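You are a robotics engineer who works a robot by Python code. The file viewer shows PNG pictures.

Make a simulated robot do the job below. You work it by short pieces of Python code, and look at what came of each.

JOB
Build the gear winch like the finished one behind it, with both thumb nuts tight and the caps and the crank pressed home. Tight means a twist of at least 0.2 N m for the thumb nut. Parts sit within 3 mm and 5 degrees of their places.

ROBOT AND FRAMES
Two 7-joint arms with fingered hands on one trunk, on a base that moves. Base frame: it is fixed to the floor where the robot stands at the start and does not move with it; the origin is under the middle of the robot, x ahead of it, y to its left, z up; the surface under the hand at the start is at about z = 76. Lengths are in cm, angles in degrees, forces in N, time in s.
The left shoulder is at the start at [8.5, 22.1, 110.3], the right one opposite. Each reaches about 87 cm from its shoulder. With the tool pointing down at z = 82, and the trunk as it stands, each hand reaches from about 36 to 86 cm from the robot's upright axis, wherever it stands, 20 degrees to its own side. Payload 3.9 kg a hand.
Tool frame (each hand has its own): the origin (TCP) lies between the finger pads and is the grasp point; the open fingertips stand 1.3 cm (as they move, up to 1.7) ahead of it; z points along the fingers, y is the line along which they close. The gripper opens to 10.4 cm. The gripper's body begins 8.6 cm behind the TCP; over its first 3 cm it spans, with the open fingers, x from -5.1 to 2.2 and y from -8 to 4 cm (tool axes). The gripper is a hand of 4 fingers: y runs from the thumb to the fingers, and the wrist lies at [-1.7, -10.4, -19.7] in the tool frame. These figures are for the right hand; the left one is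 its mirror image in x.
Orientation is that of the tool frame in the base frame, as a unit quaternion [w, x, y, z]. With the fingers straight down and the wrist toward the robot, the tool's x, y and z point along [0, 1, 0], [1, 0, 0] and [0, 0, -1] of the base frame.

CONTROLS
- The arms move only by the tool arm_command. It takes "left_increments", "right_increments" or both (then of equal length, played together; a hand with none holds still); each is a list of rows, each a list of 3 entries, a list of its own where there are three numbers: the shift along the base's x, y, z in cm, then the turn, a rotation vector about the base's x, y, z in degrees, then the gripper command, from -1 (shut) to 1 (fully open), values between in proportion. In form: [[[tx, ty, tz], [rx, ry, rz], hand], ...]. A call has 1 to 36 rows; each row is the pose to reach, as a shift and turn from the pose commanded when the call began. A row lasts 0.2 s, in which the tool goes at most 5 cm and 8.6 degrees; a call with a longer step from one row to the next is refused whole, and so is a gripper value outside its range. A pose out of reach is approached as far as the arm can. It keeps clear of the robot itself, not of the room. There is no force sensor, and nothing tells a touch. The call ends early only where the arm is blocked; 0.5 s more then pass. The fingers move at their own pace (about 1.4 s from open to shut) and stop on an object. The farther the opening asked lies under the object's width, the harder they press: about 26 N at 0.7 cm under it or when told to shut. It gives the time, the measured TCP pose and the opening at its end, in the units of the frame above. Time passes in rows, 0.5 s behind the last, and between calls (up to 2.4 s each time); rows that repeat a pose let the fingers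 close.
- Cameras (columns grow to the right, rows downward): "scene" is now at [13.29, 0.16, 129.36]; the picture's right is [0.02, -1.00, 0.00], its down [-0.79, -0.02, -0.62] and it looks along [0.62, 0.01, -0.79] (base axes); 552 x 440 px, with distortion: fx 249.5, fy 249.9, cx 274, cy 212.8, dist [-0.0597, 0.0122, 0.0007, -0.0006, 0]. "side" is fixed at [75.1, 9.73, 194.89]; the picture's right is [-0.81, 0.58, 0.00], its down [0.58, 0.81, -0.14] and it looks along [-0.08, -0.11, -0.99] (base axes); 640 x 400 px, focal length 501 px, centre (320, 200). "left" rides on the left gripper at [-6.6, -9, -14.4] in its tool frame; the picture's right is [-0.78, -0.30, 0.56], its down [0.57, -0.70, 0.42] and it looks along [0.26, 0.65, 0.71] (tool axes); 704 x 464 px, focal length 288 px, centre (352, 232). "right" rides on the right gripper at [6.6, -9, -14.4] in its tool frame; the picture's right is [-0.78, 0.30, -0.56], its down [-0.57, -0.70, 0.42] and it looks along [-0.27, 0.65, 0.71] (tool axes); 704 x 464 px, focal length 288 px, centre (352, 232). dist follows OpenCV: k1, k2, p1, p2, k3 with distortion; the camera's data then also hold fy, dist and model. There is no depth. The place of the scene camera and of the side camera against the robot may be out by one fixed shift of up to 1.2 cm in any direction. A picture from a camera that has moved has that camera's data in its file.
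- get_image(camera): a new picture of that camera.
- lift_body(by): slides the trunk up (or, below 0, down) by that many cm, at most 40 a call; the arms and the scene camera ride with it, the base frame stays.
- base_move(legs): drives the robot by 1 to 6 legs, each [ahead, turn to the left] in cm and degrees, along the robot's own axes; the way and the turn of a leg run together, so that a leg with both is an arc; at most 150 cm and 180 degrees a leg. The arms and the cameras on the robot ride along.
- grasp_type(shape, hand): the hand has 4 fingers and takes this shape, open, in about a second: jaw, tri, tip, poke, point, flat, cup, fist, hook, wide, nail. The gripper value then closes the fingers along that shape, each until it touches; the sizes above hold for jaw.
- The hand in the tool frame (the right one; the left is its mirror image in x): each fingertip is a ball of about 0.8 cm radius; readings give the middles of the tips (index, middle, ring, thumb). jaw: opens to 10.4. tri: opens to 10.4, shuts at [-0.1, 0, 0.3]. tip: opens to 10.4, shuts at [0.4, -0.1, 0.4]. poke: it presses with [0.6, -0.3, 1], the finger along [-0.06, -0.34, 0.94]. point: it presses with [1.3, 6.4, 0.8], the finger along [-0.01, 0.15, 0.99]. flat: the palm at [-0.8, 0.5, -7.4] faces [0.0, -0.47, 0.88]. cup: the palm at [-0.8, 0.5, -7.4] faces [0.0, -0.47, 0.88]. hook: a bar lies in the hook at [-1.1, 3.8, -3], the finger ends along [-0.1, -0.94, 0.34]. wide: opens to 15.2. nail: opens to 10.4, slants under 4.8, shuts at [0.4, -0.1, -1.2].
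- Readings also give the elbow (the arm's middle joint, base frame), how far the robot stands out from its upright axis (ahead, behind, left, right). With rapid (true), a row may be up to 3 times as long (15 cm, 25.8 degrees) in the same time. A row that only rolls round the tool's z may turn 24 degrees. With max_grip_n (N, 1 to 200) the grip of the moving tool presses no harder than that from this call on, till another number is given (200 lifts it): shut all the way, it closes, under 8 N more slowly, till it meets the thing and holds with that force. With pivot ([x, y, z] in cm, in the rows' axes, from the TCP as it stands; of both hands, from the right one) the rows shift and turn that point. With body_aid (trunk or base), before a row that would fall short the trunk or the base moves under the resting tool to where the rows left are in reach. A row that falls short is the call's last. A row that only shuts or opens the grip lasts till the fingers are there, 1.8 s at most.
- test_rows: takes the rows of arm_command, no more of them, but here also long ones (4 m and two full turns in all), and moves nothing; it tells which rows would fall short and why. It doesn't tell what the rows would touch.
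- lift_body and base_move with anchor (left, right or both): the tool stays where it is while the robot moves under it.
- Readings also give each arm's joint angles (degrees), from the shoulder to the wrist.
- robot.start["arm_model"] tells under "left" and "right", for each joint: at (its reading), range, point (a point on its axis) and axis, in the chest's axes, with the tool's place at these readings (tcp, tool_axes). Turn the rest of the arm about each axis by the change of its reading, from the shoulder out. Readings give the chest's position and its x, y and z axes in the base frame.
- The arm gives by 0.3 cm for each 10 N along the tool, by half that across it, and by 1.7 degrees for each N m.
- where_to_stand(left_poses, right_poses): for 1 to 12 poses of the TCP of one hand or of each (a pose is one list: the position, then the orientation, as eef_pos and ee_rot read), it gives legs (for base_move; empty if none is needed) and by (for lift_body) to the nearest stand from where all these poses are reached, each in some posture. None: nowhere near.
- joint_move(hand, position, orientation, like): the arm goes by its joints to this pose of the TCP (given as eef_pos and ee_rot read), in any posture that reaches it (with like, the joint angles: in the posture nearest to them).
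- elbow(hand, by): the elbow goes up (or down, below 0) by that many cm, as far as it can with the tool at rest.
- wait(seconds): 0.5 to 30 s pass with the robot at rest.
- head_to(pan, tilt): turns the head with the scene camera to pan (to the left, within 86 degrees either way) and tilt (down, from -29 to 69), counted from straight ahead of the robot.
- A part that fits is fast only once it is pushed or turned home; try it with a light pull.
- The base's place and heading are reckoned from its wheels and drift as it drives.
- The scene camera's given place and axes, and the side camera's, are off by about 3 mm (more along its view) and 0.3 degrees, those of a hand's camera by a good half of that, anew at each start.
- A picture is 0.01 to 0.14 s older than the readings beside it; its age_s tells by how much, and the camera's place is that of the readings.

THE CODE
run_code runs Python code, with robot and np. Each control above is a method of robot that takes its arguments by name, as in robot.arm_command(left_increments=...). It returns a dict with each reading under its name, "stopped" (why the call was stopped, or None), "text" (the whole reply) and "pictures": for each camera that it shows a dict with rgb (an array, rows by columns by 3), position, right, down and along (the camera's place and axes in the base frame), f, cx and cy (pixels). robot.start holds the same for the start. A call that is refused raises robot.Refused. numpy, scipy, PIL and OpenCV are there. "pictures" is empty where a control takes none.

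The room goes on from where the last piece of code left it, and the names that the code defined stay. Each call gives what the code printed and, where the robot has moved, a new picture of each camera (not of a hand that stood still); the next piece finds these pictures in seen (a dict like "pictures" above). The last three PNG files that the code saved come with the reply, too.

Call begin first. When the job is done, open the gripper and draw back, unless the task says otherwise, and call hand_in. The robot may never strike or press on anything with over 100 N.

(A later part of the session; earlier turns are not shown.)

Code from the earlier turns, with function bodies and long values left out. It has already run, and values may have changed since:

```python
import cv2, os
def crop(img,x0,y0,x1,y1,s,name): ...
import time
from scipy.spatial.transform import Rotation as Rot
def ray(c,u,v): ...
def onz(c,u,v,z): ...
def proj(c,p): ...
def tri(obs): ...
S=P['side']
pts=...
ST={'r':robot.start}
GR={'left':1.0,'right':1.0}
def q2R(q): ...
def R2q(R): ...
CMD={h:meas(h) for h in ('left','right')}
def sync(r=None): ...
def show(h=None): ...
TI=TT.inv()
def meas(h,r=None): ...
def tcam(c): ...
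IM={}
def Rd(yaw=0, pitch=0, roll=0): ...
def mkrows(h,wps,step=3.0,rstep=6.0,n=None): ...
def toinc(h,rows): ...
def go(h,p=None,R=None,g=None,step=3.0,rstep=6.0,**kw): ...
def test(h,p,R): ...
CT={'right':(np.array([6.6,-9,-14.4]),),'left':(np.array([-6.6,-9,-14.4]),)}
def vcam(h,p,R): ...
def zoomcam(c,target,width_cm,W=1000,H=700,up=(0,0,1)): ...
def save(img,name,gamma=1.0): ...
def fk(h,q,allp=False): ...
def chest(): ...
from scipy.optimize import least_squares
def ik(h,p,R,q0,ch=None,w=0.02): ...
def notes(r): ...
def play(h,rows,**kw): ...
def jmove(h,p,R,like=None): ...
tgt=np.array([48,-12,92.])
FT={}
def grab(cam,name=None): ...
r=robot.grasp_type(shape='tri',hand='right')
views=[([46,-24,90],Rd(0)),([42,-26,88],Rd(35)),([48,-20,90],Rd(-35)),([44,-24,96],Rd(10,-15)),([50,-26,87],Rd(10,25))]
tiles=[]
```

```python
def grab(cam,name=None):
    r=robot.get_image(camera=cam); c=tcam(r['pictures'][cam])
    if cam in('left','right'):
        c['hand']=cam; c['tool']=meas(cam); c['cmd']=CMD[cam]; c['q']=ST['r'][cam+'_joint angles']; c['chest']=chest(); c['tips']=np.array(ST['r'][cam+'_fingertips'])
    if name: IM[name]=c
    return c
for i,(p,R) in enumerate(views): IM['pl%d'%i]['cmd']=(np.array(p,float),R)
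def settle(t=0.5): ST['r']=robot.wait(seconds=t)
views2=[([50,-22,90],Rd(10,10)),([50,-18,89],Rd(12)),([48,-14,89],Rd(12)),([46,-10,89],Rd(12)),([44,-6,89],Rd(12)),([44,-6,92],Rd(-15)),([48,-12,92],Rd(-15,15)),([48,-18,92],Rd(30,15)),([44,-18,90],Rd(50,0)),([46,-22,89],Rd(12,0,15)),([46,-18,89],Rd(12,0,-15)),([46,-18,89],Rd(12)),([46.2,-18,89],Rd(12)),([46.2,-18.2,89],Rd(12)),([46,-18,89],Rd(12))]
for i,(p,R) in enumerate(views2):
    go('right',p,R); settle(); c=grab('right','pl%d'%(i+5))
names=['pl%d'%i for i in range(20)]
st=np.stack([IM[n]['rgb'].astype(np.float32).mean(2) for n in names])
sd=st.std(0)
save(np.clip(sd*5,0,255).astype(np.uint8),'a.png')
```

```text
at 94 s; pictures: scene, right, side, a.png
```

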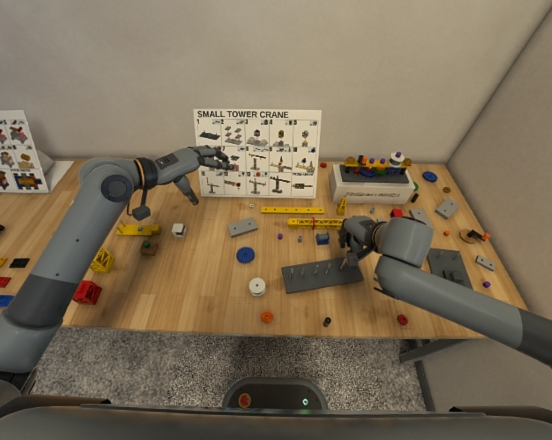

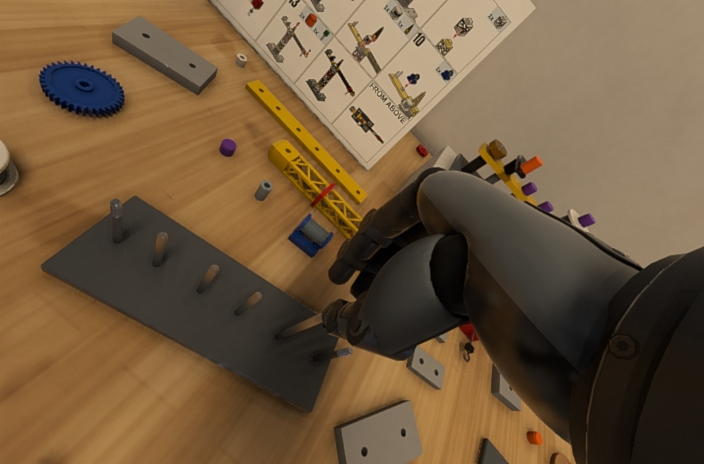

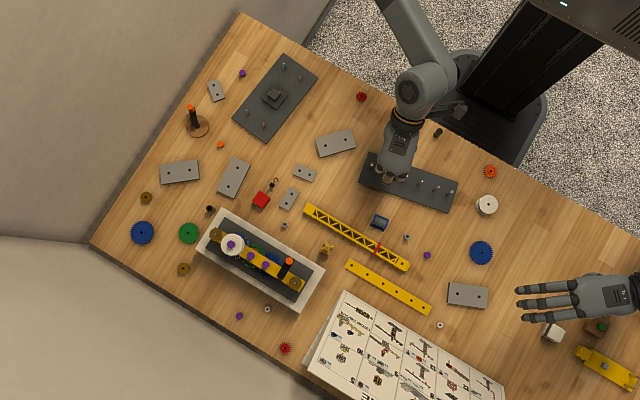

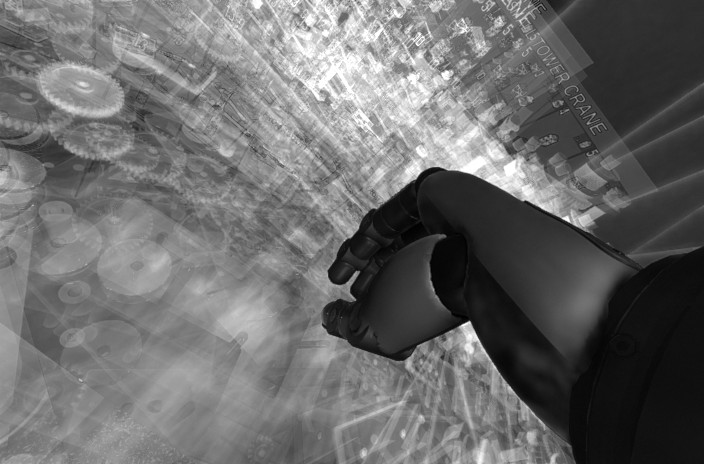

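```python
HM=np.ones((464,704),np.uint8)*255
cv2.fillPoly(HM,[np.array([[300,330],[318,262],[360,200],[425,158],[480,168],[640,255],[704,238],[704,464],[560,464],[500,400],[465,345],[400,372],[330,350]])],0)
HMASK={'right':HM,'left':HM[:,::-1].copy()}
sift=cv2.SIFT_create(nfeatures=4000,contrastThreshold=0.012)
def feats(c):
    if 'kp' not in c:
        g=cv2.cvtColor(c['rgb'],cv2.COLOR_RGB2GRAY)
        kp,de=sift.detectAndCompute(g,HMASK.get(c.get('hand')))
        c['kp']=np.array([k.pt for k in kp])-0.25; de=de/(de.sum(1,keepdims=True)+1e-6); c['de']=np.sqrt(de).astype(np.float32)
    return c['kp'],c['de']
def camM(c): return np.stack([c['right'],c['down'],c['along']])
def dirs(c,uv):
    d=np.c_[(uv[:,0]-c['cx'])/c['f'],(uv[:,1]-c['cy'])/c['f'],np.ones(len(uv))]@camM(c); return d/np.linalg.norm(d,axis=1,keepdims=True)
bf=cv2.BFMatcher()
def match(a,b):
    ka,da=feats(a);kb,db=feats(b)
    m=bf.knnMatch(da,db,k=2); m=np.array([(x.queryIdx,x.trainIdx) for x,y in m if x.distance<0.75*y.distance])
    if len(m)<8: return np.zeros((0,2),int)
    A=dirs(a,ka[m[:,0]]);B=dirs(b,kb[m[:,1]]);t=b['position']-a['position']
    if np.linalg.norm(t)<1.5: ok=np.linalg.norm(A-B,axis=1)<0.06
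    else:
        n=np.cross(A,t);n/=np.linalg.norm(n,axis=1,keepdims=True); ok=abs((n*B).sum(1))<0.03
    return m[ok]
def tracks(cams,minlen=3):
    par={}
    def fd(x):
        while par.setdefault(x,x)!=x: par[x]=par[par[x]]; x=par[x]
        return x
    for i in range(len(cams)):
        for j in range(i):
            for a,b in match(cams[i],cams[j]): par[fd((i,a))]=fd((j,b))
    G={}
    for x in list(par): G.setdefault(fd(x),[]).append(x)
    out=[]
    for g in G.values():
        if len(g)<minlen or len(set(i for i,_ in g))<len(g): continue
        obs=[(cams[i],*cams[i]['kp'][a]) for i,a in g]
        ds=np.array([ray(*o)[1] for o in obs])
        if np.degrees(np.arccos(np.clip((ds@ds.T).min(),-1,1)))<6: continue
        p,e=tri(obs)
        if np.abs(e).max()<7: out.append((p,g))
    return out
t0=time.time(); cams=[IM[n] for n in names]; TR=tracks(cams); print(len(TR),time.time()-t0,[len(c['kp']) for c in cams])
from scipy.sparse import lil_matrix
def BA(cams,TR,fitK=True):
    ci=np.array([i for p,g in TR for i,a in g]);pi=np.array([k for k,(p,g) in enumerate(TR) for _ in g]);uv=np.array([cams[i]['kp'][a] for p,g in TR for i,a in g])
    n=len(cams);C0=np.array([c['position'] for c in cams]);Rw=Rot.from_matrix(np.array([camM(c).T for c in cams]))
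    x0=np.r_[np.zeros(6*n),np.zeros(4),np.array([p for p,g in TR]).ravel()]
    def f(x):
        d=x[:6*n].reshape(n,6);k=x[6*n:6*n+4];X=x[6*n+4:].reshape(-1,3)
        Rc=(Rot.from_rotvec(np.radians(d[:,3:]))*Rw).as_matrix()
        q=np.einsum('nij,ni->nj',Rc[ci],X[pi]-(C0+d[:,:3])[ci]);m=q[:,:2]/q[:,2:]
        m=m*(1+k[3]*0.01*(m**2).sum(1,keepdims=True))
        return np.r_[((m*(288.5+k[0])+[352+k[1],232+k[2]]-uv)/0.4).ravel(),(d/[.15,.15,.15,.25,.25,.25]).ravel()*0.5,k/(3 if fitK else 0.001)]
    m=len(ci);Sp=lil_matrix((2*m+6*n+4,len(x0)),dtype=int);ar=np.arange(m)
    for a in range(2):
        for b in range(6): Sp[2*ar+a,6*ci+b]=1
        for b in range(4): Sp[2*ar+a,6*n+b]=1
        for b in range(3): Sp[2*ar+a,6*n+4+3*pi+b]=1
    for b in range(6*n+4): Sp[2*m+b,b]=1
    from scipy.optimize._numdiff import approx_derivative, group_columns
    import scipy.sparse as sp, scipy.sparse.linalg as spl
    Sp=Sp.tocsr(); grp=group_columns(Sp); x=x0.copy()
    for it in range(25):
        r=f(x);J=approx_derivative(f,x,sparsity=(Sp,grp),method='2-point',abs_step=1e-5)
        e=np.linalg.norm(r[:2*m].reshape(-1,2),axis=1);w=np.r_[np.repeat(1/(1+(e/(4 if it<4 else 1.5))**2),2),np.ones(6*n+4)]
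        H=(J.T@sp.diags(w)@J+1e-4*sp.eye(len(x))).tocsc(); x=x-spl.spsolve(H,J.T@(w*r))
    print('median px',np.median(e)*0.4,'K',x[6*n:6*n+4],'n/cam',np.bincount(ci))
    d=x[:6*n].reshape(n,6)
    return C0+d[:,:3],Rot.from_rotvec(np.radians(d[:,3:]))*Rw,x[6*n+4:].reshape(-1,3),d
Cb,Rb,Xb,d=BA(cams,TR); print(d); print(time.time()-t0)
```

```text
987 14.214329242706299 [1058, 1315, 1064, 1260, 1339, 1188, 1090, 1079, 1005, 1171, 1118, 1112, 1426, 1501, 1356, 940, 1065, 1076, 1168, 1065]
median px 0.22305066356733644 K [ 0.43 -0.54 -0.53  0.05] n/cam [242 328 106 249 268 328 342 354 328 274 277 314 231 200 388 229 372 372 386 369]
[[ 0.11  0.   -0.   -0.03  0.06  0.02]
 [-0.08 -0.01 -0.01  0.07  0.04  0.12]
 [ 0.01 -0.32 -0.02  0.12  0.01  0.06]
 [ 0.13  0.13 -0.   -0.12  0.07  0.06]
 [-0.12 -0.18  0.12 -0.03  0.05  0.05]
 [ 0.11 -0.01  0.04  0.    0.06 -0.02]
 [-0.03  0.06 -0.03  0.05 -0.05  0.08]
 [-0.    0.04 -0.13  0.02 -0.06  0.07]
 [-0.05  0.05 -0.04  0.03 -0.05  0.01]
 [-0.05 -0.09  0.1  -0.03  0.03 -0.01]
 [ 0.06  0.01  0.11  0.09 -0.02 -0.06]
 [ 0.04 -0.09  0.06  0.   -0.   -0.06]
 [-0.3   0.08 -0.11 -0.02 -0.06  0.02]
 [-0.12  0.17 -0.04  0.01 -0.11 -0.03]
 [ 0.02 -0.12  0.09 -0.01 -0.05  0.03]
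 [ 0.    0.06 -0.06 -0.13 -0.05  0.04]
 [ 0.03  0.15 -0.07  0.12 -0.02 -0.11]
 [ 0.03  0.09  0.08 -0.03 -0.04 -0.06]
 [ 0.12  0.05 -0.04 -0.12  0.06  0.09]
 [ 0.09 -0.06 -0.05  0.05  0.03 -0.02]]
19.871496438980103
at 94 s; pictures: none, as the robot has not moved
```

```python
def handeye(poses,Cb,Rb,h='right',verbose=True):
    Pp=np.array([p for p,R in poses]);Rp=Rot.concatenate([R for p,R in poses])
    Rc0=Rot.from_matrix(CT[h][1].T); t0=np.array([6.6 if h=='right' else -6.6,-9,-14.4]); cen=Cb.mean(0)
    def res(x):
        G=Rot.from_rotvec(np.radians(x[6:9])); C=G.apply(Cb-cen)*(1+x[12])+cen+x[9:12]; Rw=G*Rb
        Rt=Rw*(Rot.from_rotvec(np.radians(x[3:6]))*Rc0).inv(); pt=C-Rt.apply(t0+x[:3])
        return pt-Pp,np.degrees((Rt*Rp.inv()).as_rotvec())
    def f(x):
        a,b=res(x); return np.r_[a.ravel()/0.05,b.ravel()/0.1,x[:3]/0.2]
    s=least_squares(f,np.zeros(13)); a,b=res(s.x)
    if verbose: print('x',np.round(s.x,3),'\n sd pos',np.round(a.std(0),3),'sd rot',np.round(b.std(0),3))
    return s.x,a,b
print('cmd');x,a,b=handeye([c['cmd'] for c in cams],Cb,Rb); print(np.c_[a,b])
print('read');handeye([c['tool'] for c in cams],Cb,Rb)
def fkw(c):
    p,R=fk(c['hand'],c['q']);cp,cR=c['chest'];return cp+cR.apply(p),cR*R
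print('fk');handeye([fkw(c) for c in cams[5:]],Cb[5:],Rb[5:])
print('fk fixed chest');cp=np.mean([c['chest'][0] for c in cams[5:]],0);cR=Rot.concatenate([c['chest'][1] for c in cams[5:]]).mean()
xx,a2,b2=handeye([(cp+cR.apply(fk('right',c['q'])[0]),cR*fk('right',c['q'])[1]) for c in cams[5:]],Cb[5:],Rb[5:])
print(np.array([c['chest'][0] for c in cams[5:]]).T)
```

```text
cmd
x [-0.04  0.27 -0.01 -0.12 -0.11 -0.12 -0.05  0.01  0.06  0.29  0.08  0.09 -0.01] 
 sd pos [0.06 0.04 0.05] sd rot [0.1  0.13 0.13]
[[-0.08 -0.08 -0.08 -0.04  0.13 -0.09]
 [-0.08  0.03 -0.06  0.02  0.14  0.13]
 [ 0.04 -0.   -0.01 -0.07 -0.18  0.02]
 [-0.1   0.1  -0.   -0.19  0.23 -0.09]
 [ 0.06  0.01 -0.   -0.05  0.26  0.1 ]
 [ 0.06  0.02 -0.06  0.    0.04 -0.1 ]
 [ 0.12 -0.07  0.04  0.08  0.03 -0.12]
 [ 0.05 -0.08  0.01  0.09  0.   -0.12]
 [-0.01 -0.03  0.01  0.08 -0.03 -0.13]
 [-0.04  0.01  0.1   0.1  -0.03 -0.11]
 [-0.02 -0.03 -0.07  0.17 -0.13  0.19]
 [-0.11  0.04 -0.03 -0.19  0.11  0.17]
 [-0.05  0.01  0.02 -0.09  0.01 -0.26]
 [ 0.02  0.    0.08  0.15 -0.22  0.01]
 [ 0.09  0.    0.04 -0.17 -0.13 -0.15]
 [ 0.03  0.06 -0.02  0.13 -0.17 -0.04]
 [-0.   -0.    0.01 -0.    0.01  0.15]
 [ 0.01  0.02 -0.01 -0.02 -0.03  0.13]
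 [ 0.03  0.01 -0.02 -0.04  0.01  0.14]
 [-0.01 -0.03  0.05 -0.02  0.04  0.14]]
read
x [ 0.21  0.28 -0.3   0.01 -0.14  0.16 -0.08 -0.   -0.14  0.2   0.33  0.34 -0.  ] 
 sd pos [0.07 0.06 0.06] sd rot [0.05 0.06 0.06]
fk
x [ 0.13  0.28 -0.17 -0.04 -0.12  0.26 -0.02  0.   -0.28  0.2   0.26  0.23 -0.01] 
 sd pos [0.08 0.04 0.05] sd rot [0.05 0.07 0.03]
fk fixed chest
x [ 0.08  0.24 -0.16 -0.   -0.2  -0.03 -0.13  0.02  0.01  0.18  0.2   0.22 -0.  ] 
 sd pos [0.02 0.03 0.05] sd rot [0.06 0.04 0.03]
[[  0.05   0.02   0.04   0.04   0.03   0.12   0.05  -0.04   0.1    0.08  -0.12  -0.11  -0.11  -0.11  -0.12]
 [ -0.06  -0.08  -0.05  -0.05  -0.05  -0.03  -0.04   0.09   0.07   0.05   0.04   0.04   0.05   0.05   0.04]
 [124.75 124.75 124.75 124.75 124.7  124.8  124.69 124.63 124.53 124.53 124.7  124.7  124.7  124.7  124.69]]
at 94 s; pictures: none, as the robot has not moved
```

```python
np.set_printoptions(precision=3)
x,a,b=handeye([c['cmd'] for c in cams],Cb,Rb)
MOUNT={'right':(np.array([6.6,-9,-14.4])+x[:3],Rot.from_rotvec(np.radians(x[3:6]))*Rot.from_matrix(CT['right'][1].T)),'left':(np.array([-6.6,-9,-14.4]),Rot.from_matrix(CT['left'][1].T))}
G=Rot.from_rotvec(np.radians(x[6:9]));cen=Cb.mean(0)
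def sim(X): return G.apply(X-cen)*(1+x[12])+cen+x[9:12]
def setpose(c,C,Rw):
    M=Rw.as_matrix(); c['position']=np.array(C); c['right'],c['down'],c['along']=M[:,0],M[:,1],M[:,2]
for c,C,Rw in zip(cams,sim(Cb),G*Rb):
    setpose(c,C,Rw); c['f']=288.9;c['cx']=351.5;c['cy']=231.5
Xm=sim(Xb)
MAP={'X':np.array([Xm[k] for k,(p,g) in enumerate(TR) for _ in g]),'de':np.array([cams[i]['de'][a] for p,g in TR for i,a in g]),'id':np.array([k for k,(p,g) in enumerate(TR) for _ in g])}
t=Xm[(Xm[:,2]<76.6)&(Xm[:,2]>75)]; print(len(t),np.percentile(t[:,2],[10,25,50,75,90]))
ims=[zoomcam(IM[n],[43.5,-13,80],24,1200,500)['rgb'] for n in('pl1','pl13')]
save(np.vstack(ims),'a.png',0.7)
save(zoomcam(IM['pl4'],[45,-18,82],14,1200,900)['rgb'],'b.png',0.7)
```

```text
x [-0.041  0.272 -0.012 -0.117 -0.108 -0.117 -0.054  0.012  0.058  0.291  0.082  0.085 -0.006] 
 sd pos [0.062 0.043 0.046] sd rot [0.104 0.126 0.133]
288 [75.86  75.97  76.058 76.19  76.404]
at 94 s; pictures: a.png, b.png
```

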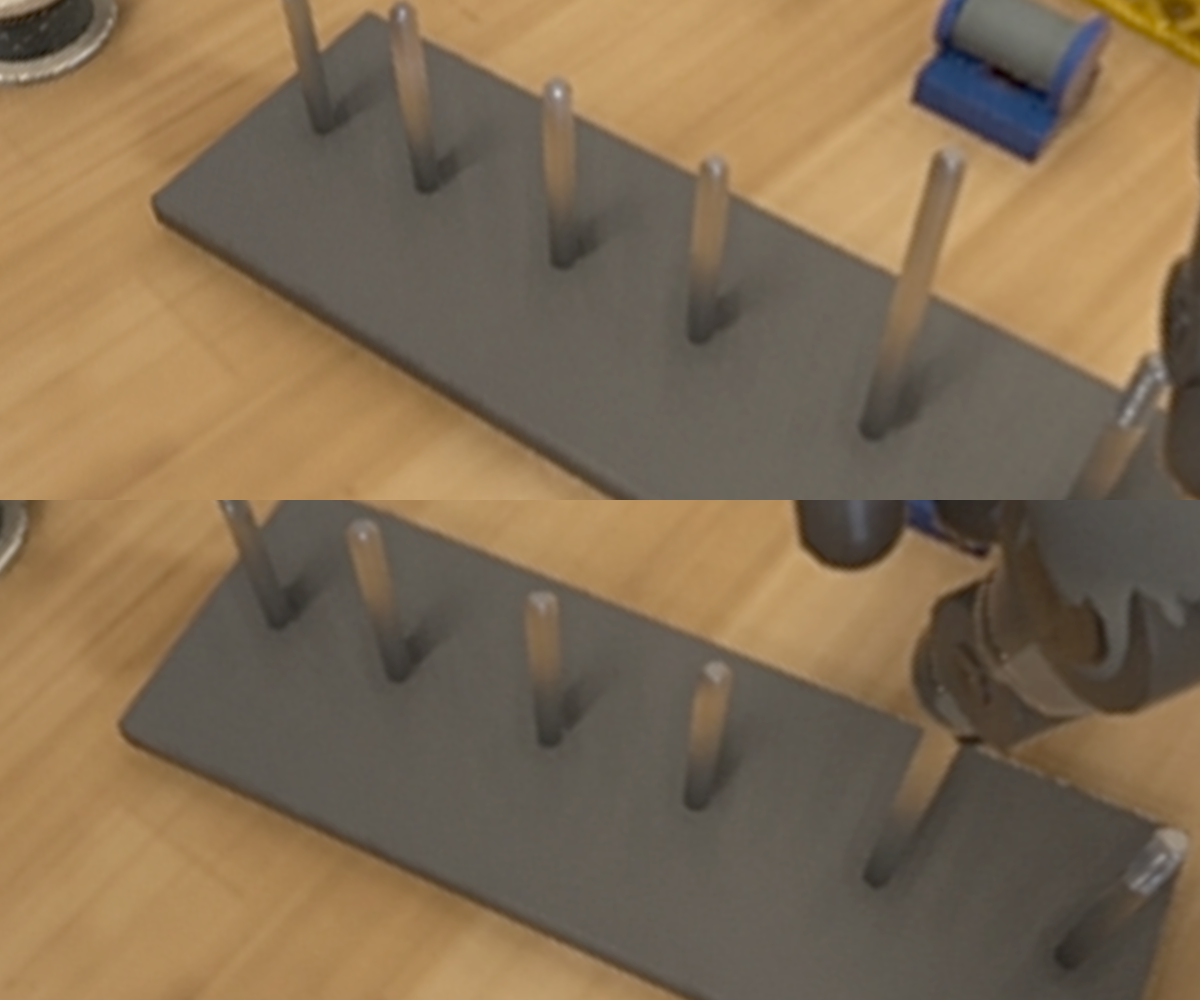

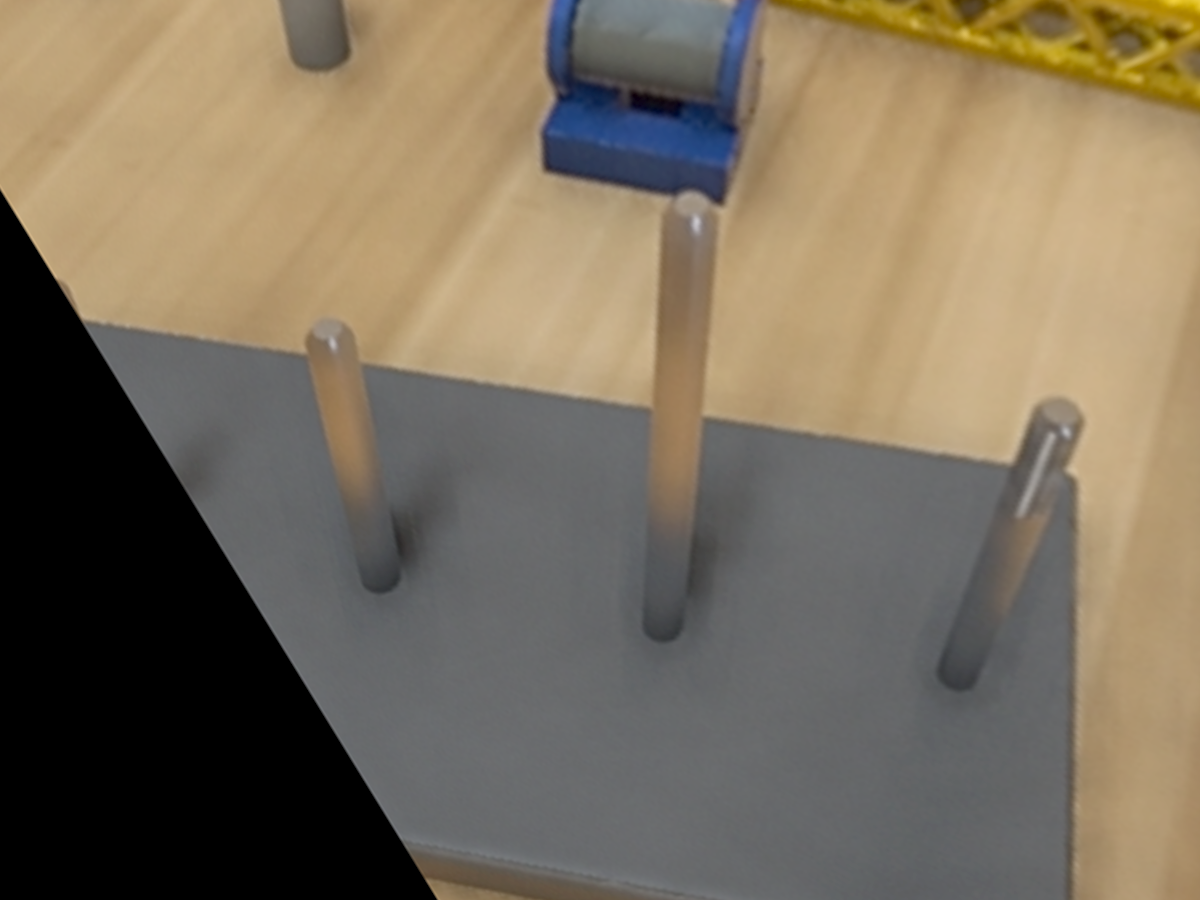

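```python
z1=zoomcam(IM['pl1'],[43.5,-13,80],24,1200,500);z2=zoomcam(IM['pl13'],[43.5,-13,80],24,1200,500);z3=zoomcam(IM['pl4'],[45,-18,82],14,1200,900)
for o in [[(z1,403,10),(z2,365,28)],[(z1,557,87),(z2,542,100)],[(z1,713,164),(z2,716,171),(z3,329,331)],[(z1,948,155),(z3,692,203)],[(z2,1170,340),(z3,1057,410)]]: print('top',*tri(o))
for o in [[(z1,323,124),(z2,279,118)],[(z1,426,184),(z2,398,171)],[(z1,561,258),(z2,549,236)],[(z1,699,334),(z2,695,299),(z3,380,577)],[(z1,873,429),(z2,875,377),(z3,662,626)],[(z2,1067,458),(z3,958,674)]]: print('base',*tri(o))
from scipy.ndimage import map_coordinates, gaussian_filter
from scipy.optimize import minimize
def grads(c,sig=0.7):
    k='g%.1f'%sig
    if k not in c:
        im=c['rgb'].astype(np.float32); im=np.sqrt(im+4)*16
        c[k]=(np.stack([gaussian_filter(im[...,i],sig,order=(0,1)) for i in range(3)]),np.stack([gaussian_filter(im[...,i],sig,order=(1,0)) for i in range(3)]))
    return c[k]
def edge_score(c,Pt,Tn,sig=0.7,mask=None,cap=12.):
    uv=np.atleast_2d(proj(c,Pt));t=np.atleast_2d(proj(c,Pt+0.01*Tn))-uv;t/=np.linalg.norm(t,axis=1,keepdims=True)+1e-9
    H,Wd=c['rgb'].shape[:2]
    ok=(uv[:,0]>1)&(uv[:,0]<Wd-2)&(uv[:,1]>1)&(uv[:,1]<H-2)
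    if mask is not None: ok&=mask[np.clip(uv[:,1].astype(int),0,H-1),np.clip(uv[:,0].astype(int),0,Wd-1)]>0
    gx,gy=grads(c,sig);co=[uv[:,1],uv[:,0]]
    g=np.sqrt(sum((map_coordinates(gx[i],co,order=1)*t[:,1]-map_coordinates(gy[i],co,order=1)*t[:,0])**2 for i in range(3)))
    return (np.log1p(g/cap)*ok).sum()
def cyl_sil(c,x,y,r,z0,z1,n=12):
    d=np.array([x,y])-c['position'][:2];D=np.linalg.norm(d);d/=D;nn=np.array([-d[1],d[0]]);s=min(r/D,0.99)
    zz=np.linspace(z0,z1,n);Pt=[]
    for sg in(-1,1):
        q=np.array([x,y])+r*(sg*nn*np.sqrt(1-s*s)-d*s);Pt+=[np.c_[np.tile(q,(n,1)),zz]]
    return np.vstack(Pt),np.tile([0,0,1.],(2*n,1))
def circ(c,x,y,r,z,side=None,n=36):
    d=np.array([x,y])-c['position'][:2];a0=np.arctan2(d[1],d[0])
    a=a0+(np.linspace(0,2*np.pi,n,endpoint=False) if side is None else np.linspace(-1.45,1.45,n//2)+(np.pi if side=='near' else 0))
    return np.c_[x+r*np.cos(a),y+r*np.sin(a),np.full(len(a),z)],np.c_[-np.sin(a),np.cos(a),0*a]
def cat(*L): return np.vstack([a for a,b in L]),np.vstack([b for a,b in L])
def fit(cs,model,x0,sigs=(1.2,0.7),stepsz=0.05,masks=True):
    x=np.array(x0,float)
    for sg in sigs:
        f=lambda x:-sum(edge_score(c,*model(c,x),sig=sg,mask=(c.get('mask',HMASK.get(c.get('hand'))) if masks else None)) for c in cs)
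        x=minimize(f,x,method='Nelder-Mead',options=dict(initial_simplex=np.vstack([x,x+np.eye(len(x))*stepsz]),xatol=2e-3,fatol=1e-3)).x
    return x
def overlay(c,target,w,Ps,W=400,H=400,gamma=0.7,cols=[(0,255,0),(255,0,255),(0,255,255),(255,255,0)]):
    z=zoomcam(c,target,w,W,H); im=(255*(z['rgb']/255.)**gamma).astype(np.uint8).copy()
    for k,Pt in enumerate(Ps):
        for u,v in np.atleast_2d(proj(z,Pt)): cv2.circle(im,(int(round(u)),int(round(v))),1,cols[k%len(cols)],-1)
    return im
def grid(ims,n):
    ims=list(ims)+[np.zeros_like(ims[0])]*((-len(ims))%n)
    return np.vstack([np.hstack(ims[i:i+n]) for i in range(0,len(ims),n)])
```

```text
top [43.592 -7.216 82.611] [array([ 1. , -0.3]), array([-1. ,  0.5])]
top [ 44.321 -11.006  82.596] [array([ 1. , -0.4]), array([-1. ,  0.5])]
top [ 44.934 -14.565  82.697] [array([ 1.8, -0.1]), array([-0.8,  0.5]), array([-1.5, -0. ])]
top [ 45.308 -18.825  86.006] [array([ 0. , -0.5]), array([0.2, 0.8])]
top [ 46.378 -22.711  83.392] [array([1.6, 0.5]), array([-2.6, -0.1])]
base [42.904 -4.162 77.451] [array([ 0.2, -0.1]), array([-0.2,  0.1])]
base [43.512 -7.231 77.286] [array([ 0.4, -0.1]), array([-0.4,  0.2])]
base [ 44.201 -11.062  77.356] [array([ 0.3, -0.1]), array([-0.3,  0.2])]
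base [ 44.968 -14.523  77.132] [array([-0.9,  0.6]), array([ 0.6, -0.2]), array([ 0.1, -0.9])]
base [ 45.704 -18.672  77.22 ] [array([-1.4,  1. ]), array([ 1.2, -0.3]), array([-0.1, -1.1])]
base [ 46.425 -22.781  77.375] [array([0.7, 0.1]), array([-1. ,  0.1])]
at 94 s; pictures: none, as the robot has not moved
```

```python
pin0=[(42.9,-4.16,83.3),(43.55,-7.22,82.6),(44.26,-11.03,82.6),(44.95,-14.54,82.6),(45.7,-18.68,85.9),(46.42,-22.77,83.3)]
PIN=[]
for x0,y0,zt in pin0:
    x=fit(cams,lambda c,x:cyl_sil(c,x[0],x[1],x[2],77.6,zt-1.3 if zt>83 and zt<84 else zt-0.4),[x0,y0,0.3])
    xt=fit(cams,lambda c,y:circ(c,x[0],x[1],0.2,y[0],'far'),[zt])
    xb=fit(cams,lambda c,y:circ(c,x[0],x[1],0.3,y[0],'near'),[77.2])
    print(x,xt,xb);PIN.append([x[0],x[1],xt[0]])
PIN=np.array(PIN);print(np.linalg.norm(np.diff(PIN[:,:2],axis=0),axis=1))
def seg(a,b,n=14):
    a=np.array(a,float);b=np.array(b,float);return a+(b-a)*np.linspace(0.05,0.95,n)[:,None],np.tile((b-a)/np.linalg.norm(b-a),(n,1))
def rectm(cx,cy,th,L,Wd,z):
    u=np.array([-np.sin(np.radians(th)),np.cos(np.radians(th)),0]);v=np.array([u[1],-u[0],0]);o=np.array([cx,cy,z])
    K=[o+u*L/2*a+v*Wd/2*b for a,b in((1,1),(1,-1),(-1,-1),(-1,1))];return cat(*[seg(K[i],K[(i+1)%4]) for i in range(4)])
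xp=fit(cams,lambda c,x:rectm(*x),[44.66,-13.46,10.7,23,8,77.2],sigs=(2.5,1.2,0.7),stepsz=0.15);print(xp)
ims=[overlay(IM[n],[44.6,-13.5,80],26,[np.vstack([cat(cyl_sil(IM[n],x,y,0.3,77.2,z,6),circ(IM[n],x,y,0.2,z,None,8))[0] for x,y,z in PIN]),rectm(*xp)[0]],1200,600) for n in('pl1','pl3')]
save(grid(ims,1),'a.png')
```

```text
[42.916 -4.084  0.291] [83.312] [77.302]
[43.506 -7.218  0.298] [82.854] [77.269]
[ 44.238 -11.034   0.301] [82.852] [77.269]
[ 44.925 -14.556   0.299] [82.792] [77.239]
[ 45.717 -18.674   0.301] [85.56] [77.232]
[ 46.515 -22.777   0.289] [83.247] [77.277]
[3.189 3.885 3.589 4.194 4.18 ]
[ 44.66  -13.277  10.926  22.767   8.095  76.939]
at 94 s; pictures: a.png
```

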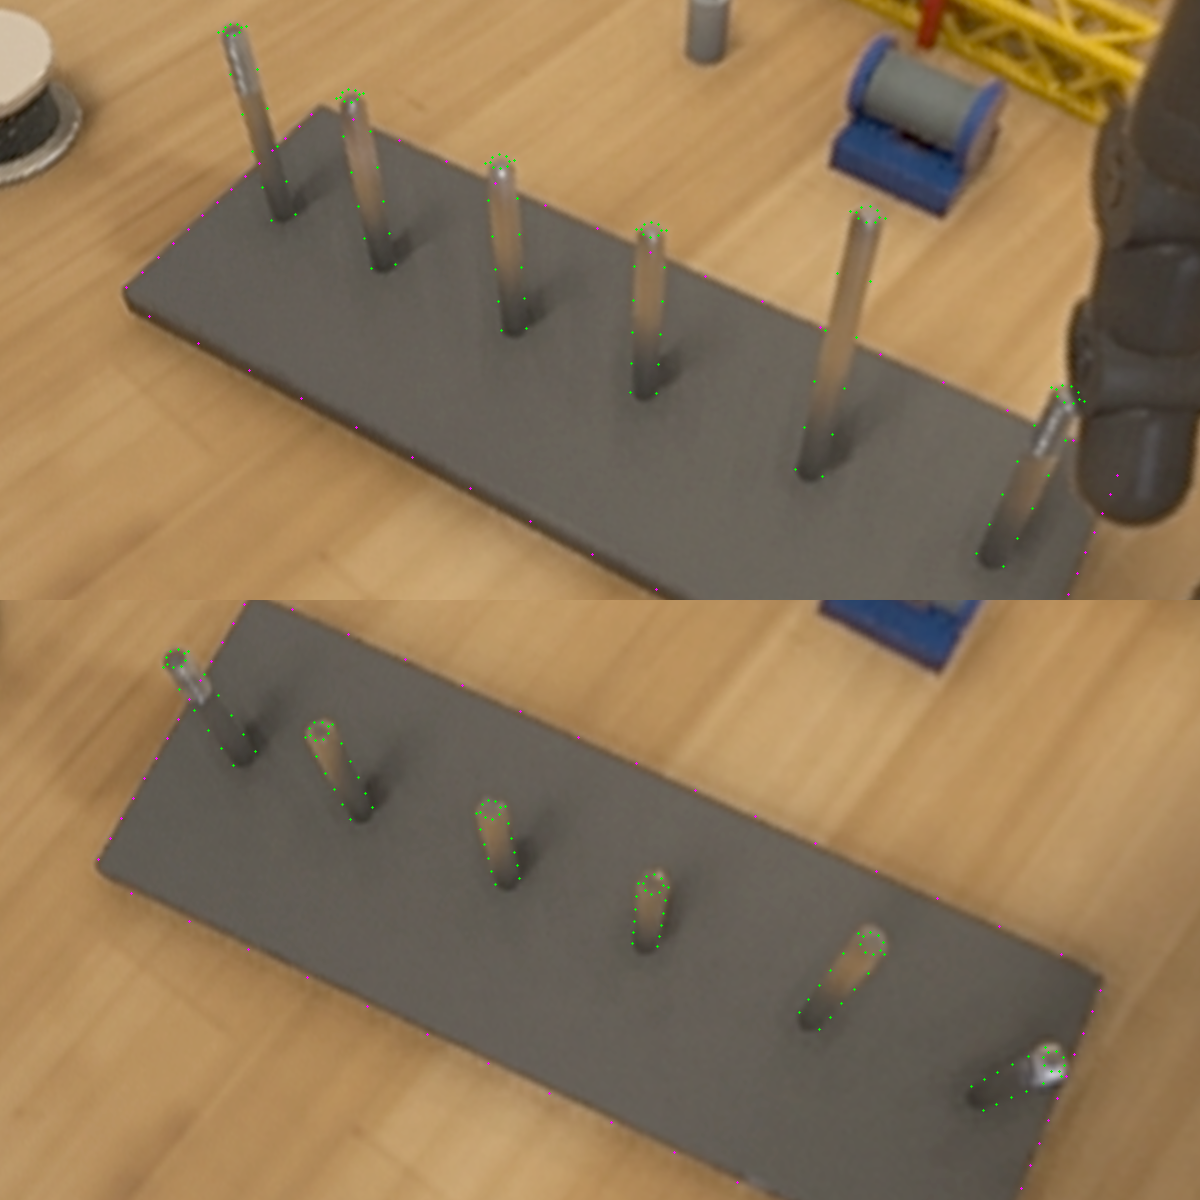

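```python
ZT=76.03; ZP=77.25
PIN[:,2]=[83.3,82.75,82.75,82.75,85.7,83.3]
PT={k:TI.apply(onz(S,u,v,76.8))[:2] for k,(u,v) in pts.items()}
def visible(c,p,m=25):
    if (np.array(p)-c['position'])@c['along']<5: return False
    u,v=proj(c,p); H,Wd=c['rgb'].shape[:2]
    if not(m<u<Wd-m and m<v<H-m): return False
    return c.get('hand') is None or HMASK[c['hand']][int(v),int(u)]>0
ims=[]
for k in['blue1','grey1','purple1','white1','drum','orange gear','blackpost1','red1']:
    p=np.r_[PT[k],76.8]; vs=sorted([c for c in cams if visible(c,p)],key=lambda c:np.linalg.norm(c['position']-p))
    print(k,p,len(vs))
    for c in (vs[:1]+vs[-1:] if vs else [cams[0]]*2): ims.append(overlay(c,p,8,[p],300,300))
save(grid(ims,4),'a.png')
```

```text
blue1 [49.809  8.761 76.8  ] 13
grey1 [55.509 -7.669 76.8  ] 19
purple1 [56.782 -1.574 76.8  ] 19
white1 [69.239  8.777 76.8  ] 16
drum [38.826  5.014 76.8  ] 5
orange gear [31.533  1.658 76.8  ] 2
blackpost1 [ 29.924 -13.473  76.8  ] 3
red1 [ 31.415 -34.187  76.8  ] 0
at 94 s; pictures: a.png
```

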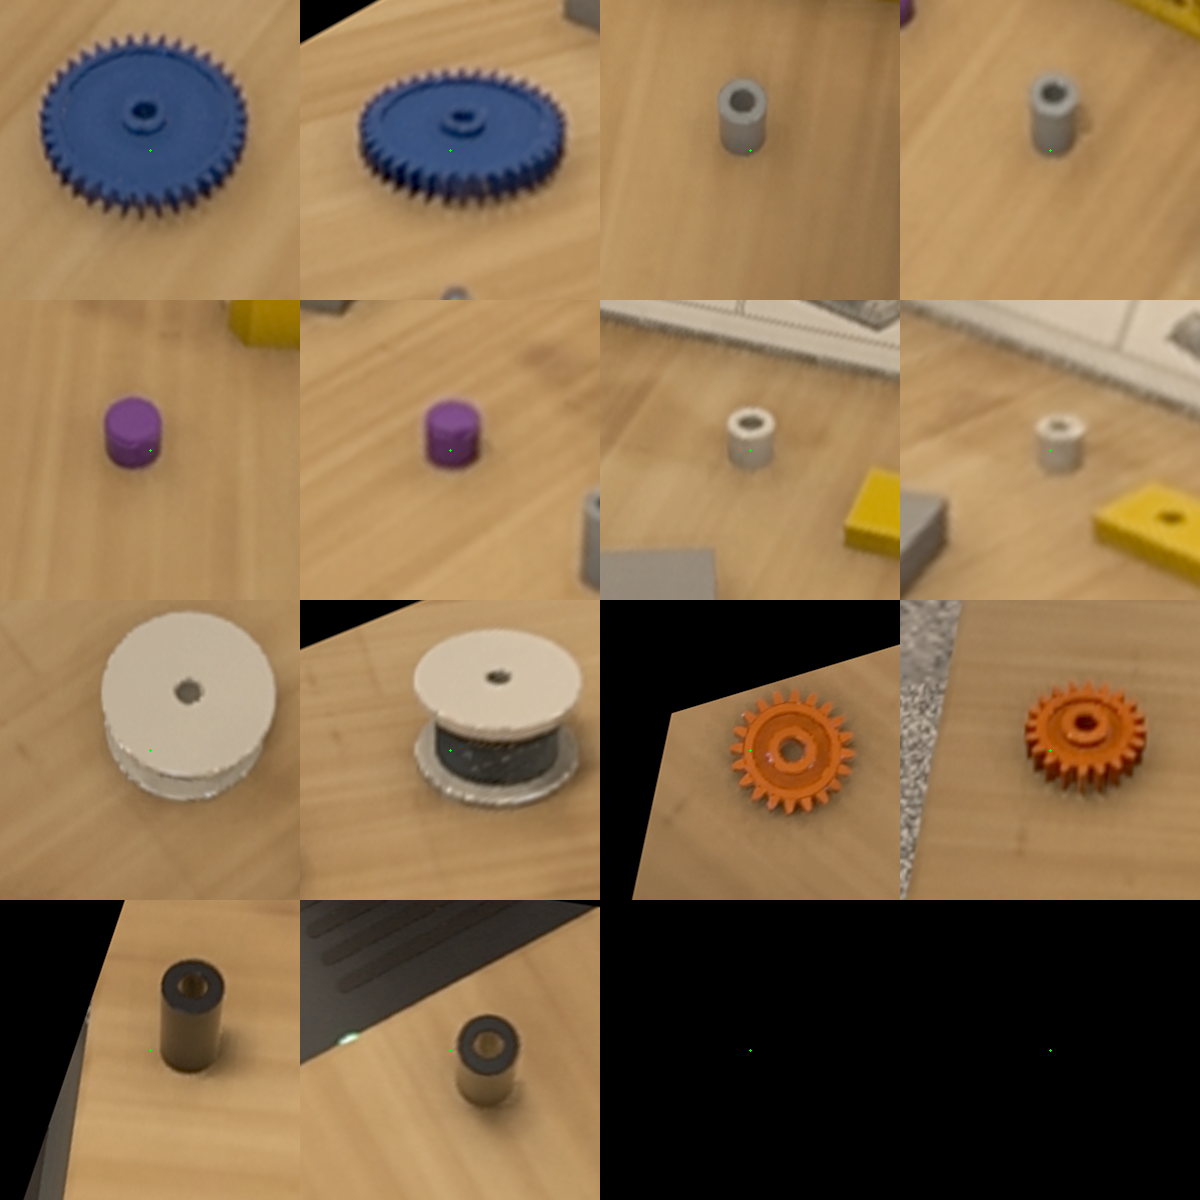

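```python
def cylm(c,x,y,r,z0,z1,rh=0.34):
    L=[circ(c,x,y,r,z1,None,32),circ(c,x,y,r,z0,'near',32),cyl_sil(c,x,y,r,z0+0.1,z1-0.1,max(2,int((z1-z0)*4)))]
    if rh: L.append(circ(c,x,y,rh,z1,None,20))
    return cat(*L)
DIM={'post':(0.75,3.6,0.34),'grey':(0.6,2.4,0.34),'white':(0.6,1.2,0.34),'cap':(0.75,1.4,0),'drum':(2.2,3.0,0.34),'red':(1.25,1.0,0.34),'orange':(1.55,1.0,0.34),'green':(2.45,1.0,0.34),'blue':(2.75,1.0,0.34),'nut':(1.4,1.4,0.3)}
def partm(kind,c,x,y,z0,dr=0,dh=0):
    r,h,rh=DIM[kind]; r+=dr; h+=dh
    if kind in('red','orange','green','blue'):
        return cat(circ(c,x,y,r,z0+h,'far',48),circ(c,x,y,r,z0,'near',48),cyl_sil(c,x,y,r,z0+0.1,z0+h-0.1,3),circ(c,x,y,rh,z0+h+0.2,None,32),circ(c,x,y,0.6,z0+h+0.2,None,16))
    if kind=='drum':
        return cat(circ(c,x,y,r,z0+h,'far',48),circ(c,x,y,r,z0+h-0.3,'near',32),circ(c,x,y,r,z0,'near',32),circ(c,x,y,rh,z0+h,None,24))
    if kind=='nut':
        return cat(circ(c,x,y,r,z0+h,None,48),circ(c,x,y,r,z0+0.4,'near',32),cyl_sil(c,x,y,r,z0+0.5,z0+h-0.1,3),circ(c,x,y,rh,z0+h,None,16))
    return cylm(c,x,y,r,z0,z0+h,rh)
def locate(kind,cs,xy,z0=None,rng=1.5,free=False):
    z0=ZT if z0 is None else z0
    best=max(((sum(edge_score(c,*partm(kind,c,xy[0]+dx,xy[1]+dy,z0),sig=1.5,mask=c.get('mask',HMASK.get(c.get('hand')))) for c in cs[:3]),dx,dy) for dx in np.arange(-rng,rng+.01,0.15) for dy in np.arange(-rng,rng+.01,0.15)))
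    x=fit(cs,lambda c,x:partm(kind,c,x[0],x[1],z0),[xy[0]+best[1],xy[1]+best[2]])
    if free: x=fit(cs,lambda c,x:partm(kind,c,x[0],x[1],z0,x[2],x[3]),[x[0],x[1],0,0])
    return x
ims=[];LOC={}
for k,kind in[('blue1','blue'),('grey1','grey'),('purple1','cap'),('white1','white'),('drum','drum'),('orange gear','orange'),('blackpost1','post')]:
    p=np.r_[PT[k],76.8]; vs=sorted([c for c in cams if visible(c,p)],key=lambda c:np.linalg.norm(c['position']-p))[:10]
    x=locate(kind,vs,PT[k],free=True); LOC[k]=x[:2]; print(k,x,x[:2]-PT[k])
    for c in vs[:1]+vs[-1:]: ims.append(overlay(c,np.r_[x[:2],77],7,[partm(kind,c,x[0],x[1],ZT,x[2],x[3])[0]],300,300))
save(grid(ims,4),'a.png')
```

```text
blue1 [50.628  9.546  0.016 -0.118] [0.82  0.786]
grey1 [56.224 -7.326  0.019 -0.073] [0.715 0.343]
purple1 [57.42  -1.066 -0.012 -0.118] [0.638 0.508]
white1 [69.823  8.952  0.075  0.05 ] [0.584 0.175]
drum [40.166  5.221 -0.03  -0.224] [1.34  0.207]
orange gear [32.409  2.327  0.029 -0.016] [0.876 0.669]
blackpost1 [ 30.919 -12.977   0.014  -0.038] [0.995 0.496]
at 94 s; pictures: a.png
```

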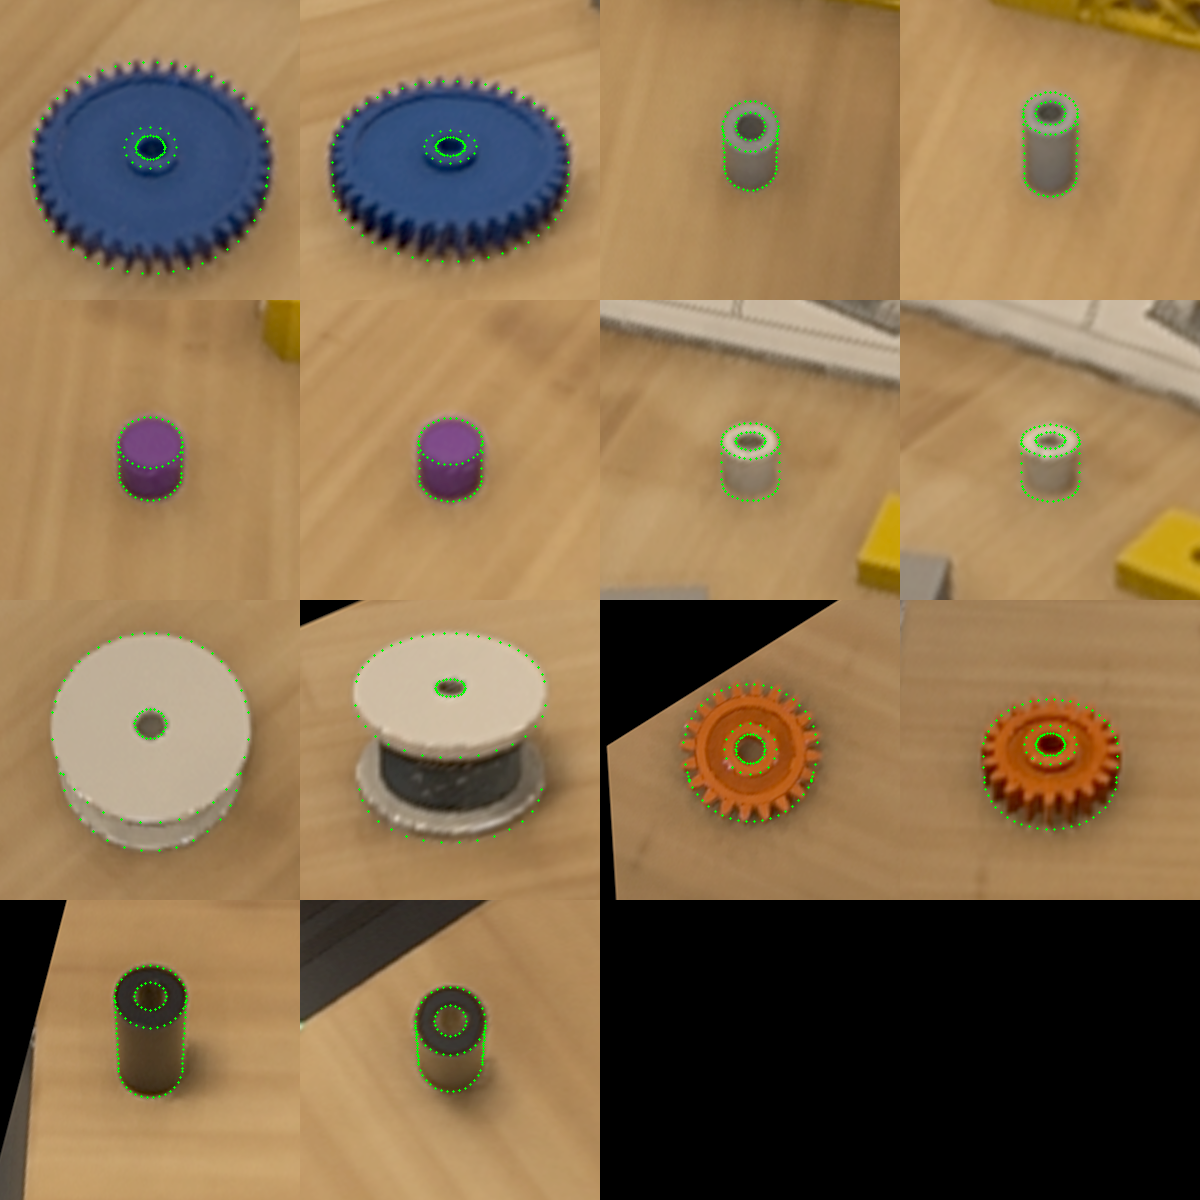

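```python
DIM['cap']=(0.74,1.3,0);DIM['drum']=(2.19,2.8,0.34);DIM['grey']=(0.61,2.36,0.34);DIM['blue']=(2.76,0.95,0.34);DIM['orange']=(1.57,0.97,0.34);DIM['red']=(1.27,0.97,0.34);DIM['green']=(2.46,0.95,0.34)
def campose(h,p,R): return np.array(p)+R.apply(MOUNT[h][0]),R*MOUNT[h][1]
def vcam(h,p,R):
    c=dict(f=288.9,cx=351.5,cy=231.5,hand=h); setpose(c,*campose(h,p,R)); return c
def grab(cam,name=None):
    r=robot.get_image(camera=cam); c=tcam(r['pictures'][cam])
    if cam in('left','right'):
        c['hand']=cam; c['tool']=meas(cam); c['cmd']=CMD[cam]; c['q']=ST['r'][cam+'_joint angles']; c['chest']=chest(); c['tips']=np.array(ST['r'][cam+'_fingertips'])
        c['given']=c['position'].copy(); c.update(f=288.9,cx=351.5,cy=231.5); setpose(c,*campose(cam,*CMD[cam]))
    if name: IM[name]=c
    return c
def getpose(c): return c['position'].copy(),Rot.from_matrix(camM(c).T)
def localize(c,gate=8,apply=True,prior=(0.3,0.5),verbose=True):
    kp,de=feats(c); X=MAP['X']
    fr=(X-c['position'])@c['along']>3; idx=np.where(fr)[0]; uv=proj(c,X[idx])
    ins=(uv[:,0]>-gate)&(uv[:,0]<704+gate)&(uv[:,1]>-gate)&(uv[:,1]<464+gate); idx=idx[ins];uv=uv[ins]
    if len(idx)<10: print('no map'); return None
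    Dm=np.sqrt(np.maximum(2-2*de@MAP['de'][idx].T,0)); near=np.linalg.norm(kp[:,None]-uv[None],axis=2)<gate
    Dn=np.where(near,Dm,9); j=Dn.argmin(1); dd=Dn[np.arange(len(kp)),j]; ok=(dd<0.42)&(dd<Dm.min(1)*1.1)
    U=kp[ok];Xw=X[idx[j[ok]]];C0,Rw0=getpose(c)
    if len(U)<12: print('few matches',len(U)); return None
    def f(x):
        q=(Rot.from_rotvec(np.radians(x[3:]))*Rw0).inv().apply(Xw-C0-x[:3]); return (q[:,:2]/q[:,2:]*c['f']+[c['cx'],c['cy']]-U)
    x=np.zeros(6)
    for sc in(max(3,gate/3),1.5,0.6):
        x=least_squares(lambda x:np.r_[f(x).ravel(),0.4*x[:3]/prior[0],0.4*x[3:]/prior[1]],x,loss='cauchy',f_scale=sc).x
    e=np.linalg.norm(f(x),axis=1); C,Rw=C0+x[:3],Rot.from_rotvec(np.radians(x[3:]))*Rw0
    h=c['hand'];Rt=Rw*MOUNT[h][1].inv();pt=C-Rt.apply(MOUNT[h][0])
    if verbose: print('loc',h,'inl',(e<1).sum(),'/',len(e),'tcp dev',pt-c['cmd'][0],'rot',x[3:])
    if apply: setpose(c,C,Rw); c['true']=(pt,Rt)
    return pt,Rt
def hand_spheres(h,p,R,op=10.4):
    y=op/2+0.8
    L=[[-1.7,-10.4,-19.7,5.5],[-1.6,-7,-15.3,4.5],[-1.3,-3,-11.5,4],[-1.3,1,-9.5,3.3],[0,-3.5,-7,2],[6.9,-9.8,-15.2,2.5],[4,-9,-15,1.5],[0,-y,0.3,0.9],[0,-y-1,-1.5,1.1],[0,-max(y+0.5,4),-4.5,1.3]]
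    for xx in(1,-1.1,-3.2): L+=[[xx,y,0.4,0.9],[xx,y+1.2,-1.2,1.0],[xx,max(y+1.2,4),-3.5,1.1],[xx,3.5,-7.5,1.2]]
    L=np.array(L,float)
    if h=='left': L[:,0]*=-1
    return np.array(p)+R.apply(L[:,:3]),L[:,3]
T=np.array([44.6,-13,83]);best=[]
for C in([43,11,90],[40,11,90],[46,11,91]):
  for yaw in range(-90,-10,10):
    for pit in range(10,80,10):
      for rol in(-20,0,20):
        R=Rd(yaw,pit,rol);p=np.array(C)-R.apply(MOUNT['left'][0]);c=vcam('left',p,R)
        uv=proj(c,[T,T+[0,9,-5],T+[0,-9,5],T+[0,9,5]])
        if not((uv[:,0]>430)&(uv[:,0]<640)&(uv[:,1]>40)&(uv[:,1]<420)).all(): continue
        sp,rr=hand_spheres('left',p,R,1);best.append(((sp[:,1]-rr).min(),(sp[:,2]-rr).min(),C,yaw,pit,rol,p,uv[0]))
best=[b for b in best if b[1]>84.5];best.sort(key=lambda b:-b[0])
for b in best[:12]: print(b,ik('left',b[6],Rd(*b[3:6]),ST['r']['left_joint angles'])[3:])
```

```text
(np.float64(-1.7934016030909605), np.float64(84.66842179216334), [40, 11, 90], -40, 50, -20, array([54.518,  0.485, 86.745]), array([613.219, 238.237])) (array([10.943, 29.693, 96.85 ]), np.float64(39.58539036613982))
(np.float64(-3.617524899722409), np.float64(85.19694119132386), [40, 11, 90], -80, 40, 20, array([53.414, -0.994, 87.149]), array([514.568, 158.249])) (array([13.518, 33.869, 98.791]), np.float64(39.40401320706545))
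(np.float64(-4.128136616599125), np.float64(84.66842179216334), [40, 11, 90], -50, 50, -20, array([52.471, -1.876, 86.745]), array([539.67 , 256.377])) (array([12.6  , 29.254, 97.005]), np.float64(38.8961432926758))
(np.float64(-4.859847158809029), np.float64(85.54956434962399), [40, 11, 90], -70, 50, 0, array([51.953, -2.545, 87.638]), array([519.855, 236.498])) (array([13.165, 30.118, 97.35 ]), np.float64(40.955182631455244))
(np.float64(-5.551472368594417), np.float64(85.19694119132386), [43, 11, 90], -90, 40, 20, array([54.127, -3.141, 87.149]), array([502.393, 172.537])) (array([16.912, 31.333, 98.793]), np.float64(44.67015517495004))
(np.float64(-5.707223044302523), np.float64(87.30442877123097), [40, 11, 90], -90, 50, 20, array([51.127, -3.422, 89.647]), array([516.097, 240.605])) (array([13.094, 30.174, 97.351]), np.float64(41.05449357273082))
(np.float64(-6.030556898796446), np.float64(84.66842179216334), [43, 11, 90], -60, 50, -20, array([53.046, -3.846, 86.745]), array([521.578, 262.896])) (array([17.121, 28.094, 97.957]), np.float64(37.281121587302))
(np.float64(-6.612915386813168), np.float64(85.54956434962399), [43, 11, 90], -80, 50, 0, array([52.42 , -4.415, 87.638]), array([505.01 , 246.492])) (array([17.499, 28.846, 98.268]), np.float64(39.11092951862844))
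(np.float64(-7.858170137932231), np.float64(86.54956434962399), [46, 11, 91], -90, 50, 0, array([52.6  , -5.816, 88.638]), array([498.404, 265.295])) (array([21.749, 27.807, 99.976]), np.float64(38.27519416708306))
at 94 s; pictures: none, as the robot has not moved
```

```python
RL=Rd(-45,50,-15);PL=np.array([37,15,92])-RL.apply(MOUNT['left'][0]);print(PL,proj(vcam('left',PL,RL),[T,T+[0,9,-5],T+[0,-9,5],T+[0,9,5]]))
sp,rr=hand_spheres('left',PL,RL,1);print((sp[:,1]-rr).min(),(sp[:,2]-rr).min(),test('left',PL,RL))
go('left',g=-0.9)
go('left',PL+[0,5,8],RL); go('left',PL,RL,step=2)
RG=Rd(40)
def gop(w): return float(np.clip(w/5.2-1,-1,1))
OFF=np.array([-0.1,0.17,0.35])
def tcp_for(xy,zc,R,off=None): return np.r_[xy[:2],zc]-R.apply(OFF if off is None else off)
go('right',[48,-16,92],RG)
go('right',tcp_for(LOC['grey1'],88,RG),RG,gop(2.4))
go('right',tcp_for(LOC['grey1'],81,RG),RG,step=2);settle();show()
c=grab('right','g1');localize(c);cl=grab('left','L0');localize(cl,gate=12)
x=locate('grey',[c],LOC['grey1'],rng=0.3);print(x,LOC['grey1'])
save(grid([overlay(cc,np.r_[x,79],10,[partm('grey',cc,*x,ZT)[0],CMD['right'][0]+CMD['right'][1].apply(c['tips'])],600,600) for cc in(c,cl)],2),'a.png')
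```

```text
[51.423  4.322 88.856] [[575.04  244.158]
 [586.029 367.477]
 [568.405 169.687]
 [514.531 224.282]]
2.0060080320727107 86.77351700543541 every row is in reach
left fingertips at the last pose, as now bent (base frame): [[48.4, 22.2, 93.4], [49.7, 24.0, 93.0], [50.8, 26.2, 92.9], [41.8, 26.1, 84.2]]
left pos [51.446  4.621 88.69 ] dev [ 0.023  0.299 -0.166] drot [-0.15  -0.013 -0.188] open 0.56 elbow [-6.13, 31.05, 96.91] j [-5.5, 18.8, -11.4, 107.1, 96.6, -43.3, -67.4]
right pos [56.09  -7.366 81.5  ] dev [ 0.06  -0.007  0.15 ] drot [-0.069 -0.092 -0.188] open 2.26 elbow [37.32, -26.06, 106.9] j [32.6, 43.5, -59.6, 100.3, 35.7, -45.5, 24.0]
loc right inl 157 / 204 tcp dev [-0.018 -0.018  0.168] rot [-0.177 -0.086 -0.317]
loc left inl 27 / 45 tcp dev [-0.116  0.031 -0.019] rot [ 0.036 -0.08   0.083]
[56.221 -7.3  ] [56.224 -7.326]
at 104 s; pictures: scene, right, left, side, a.png
```

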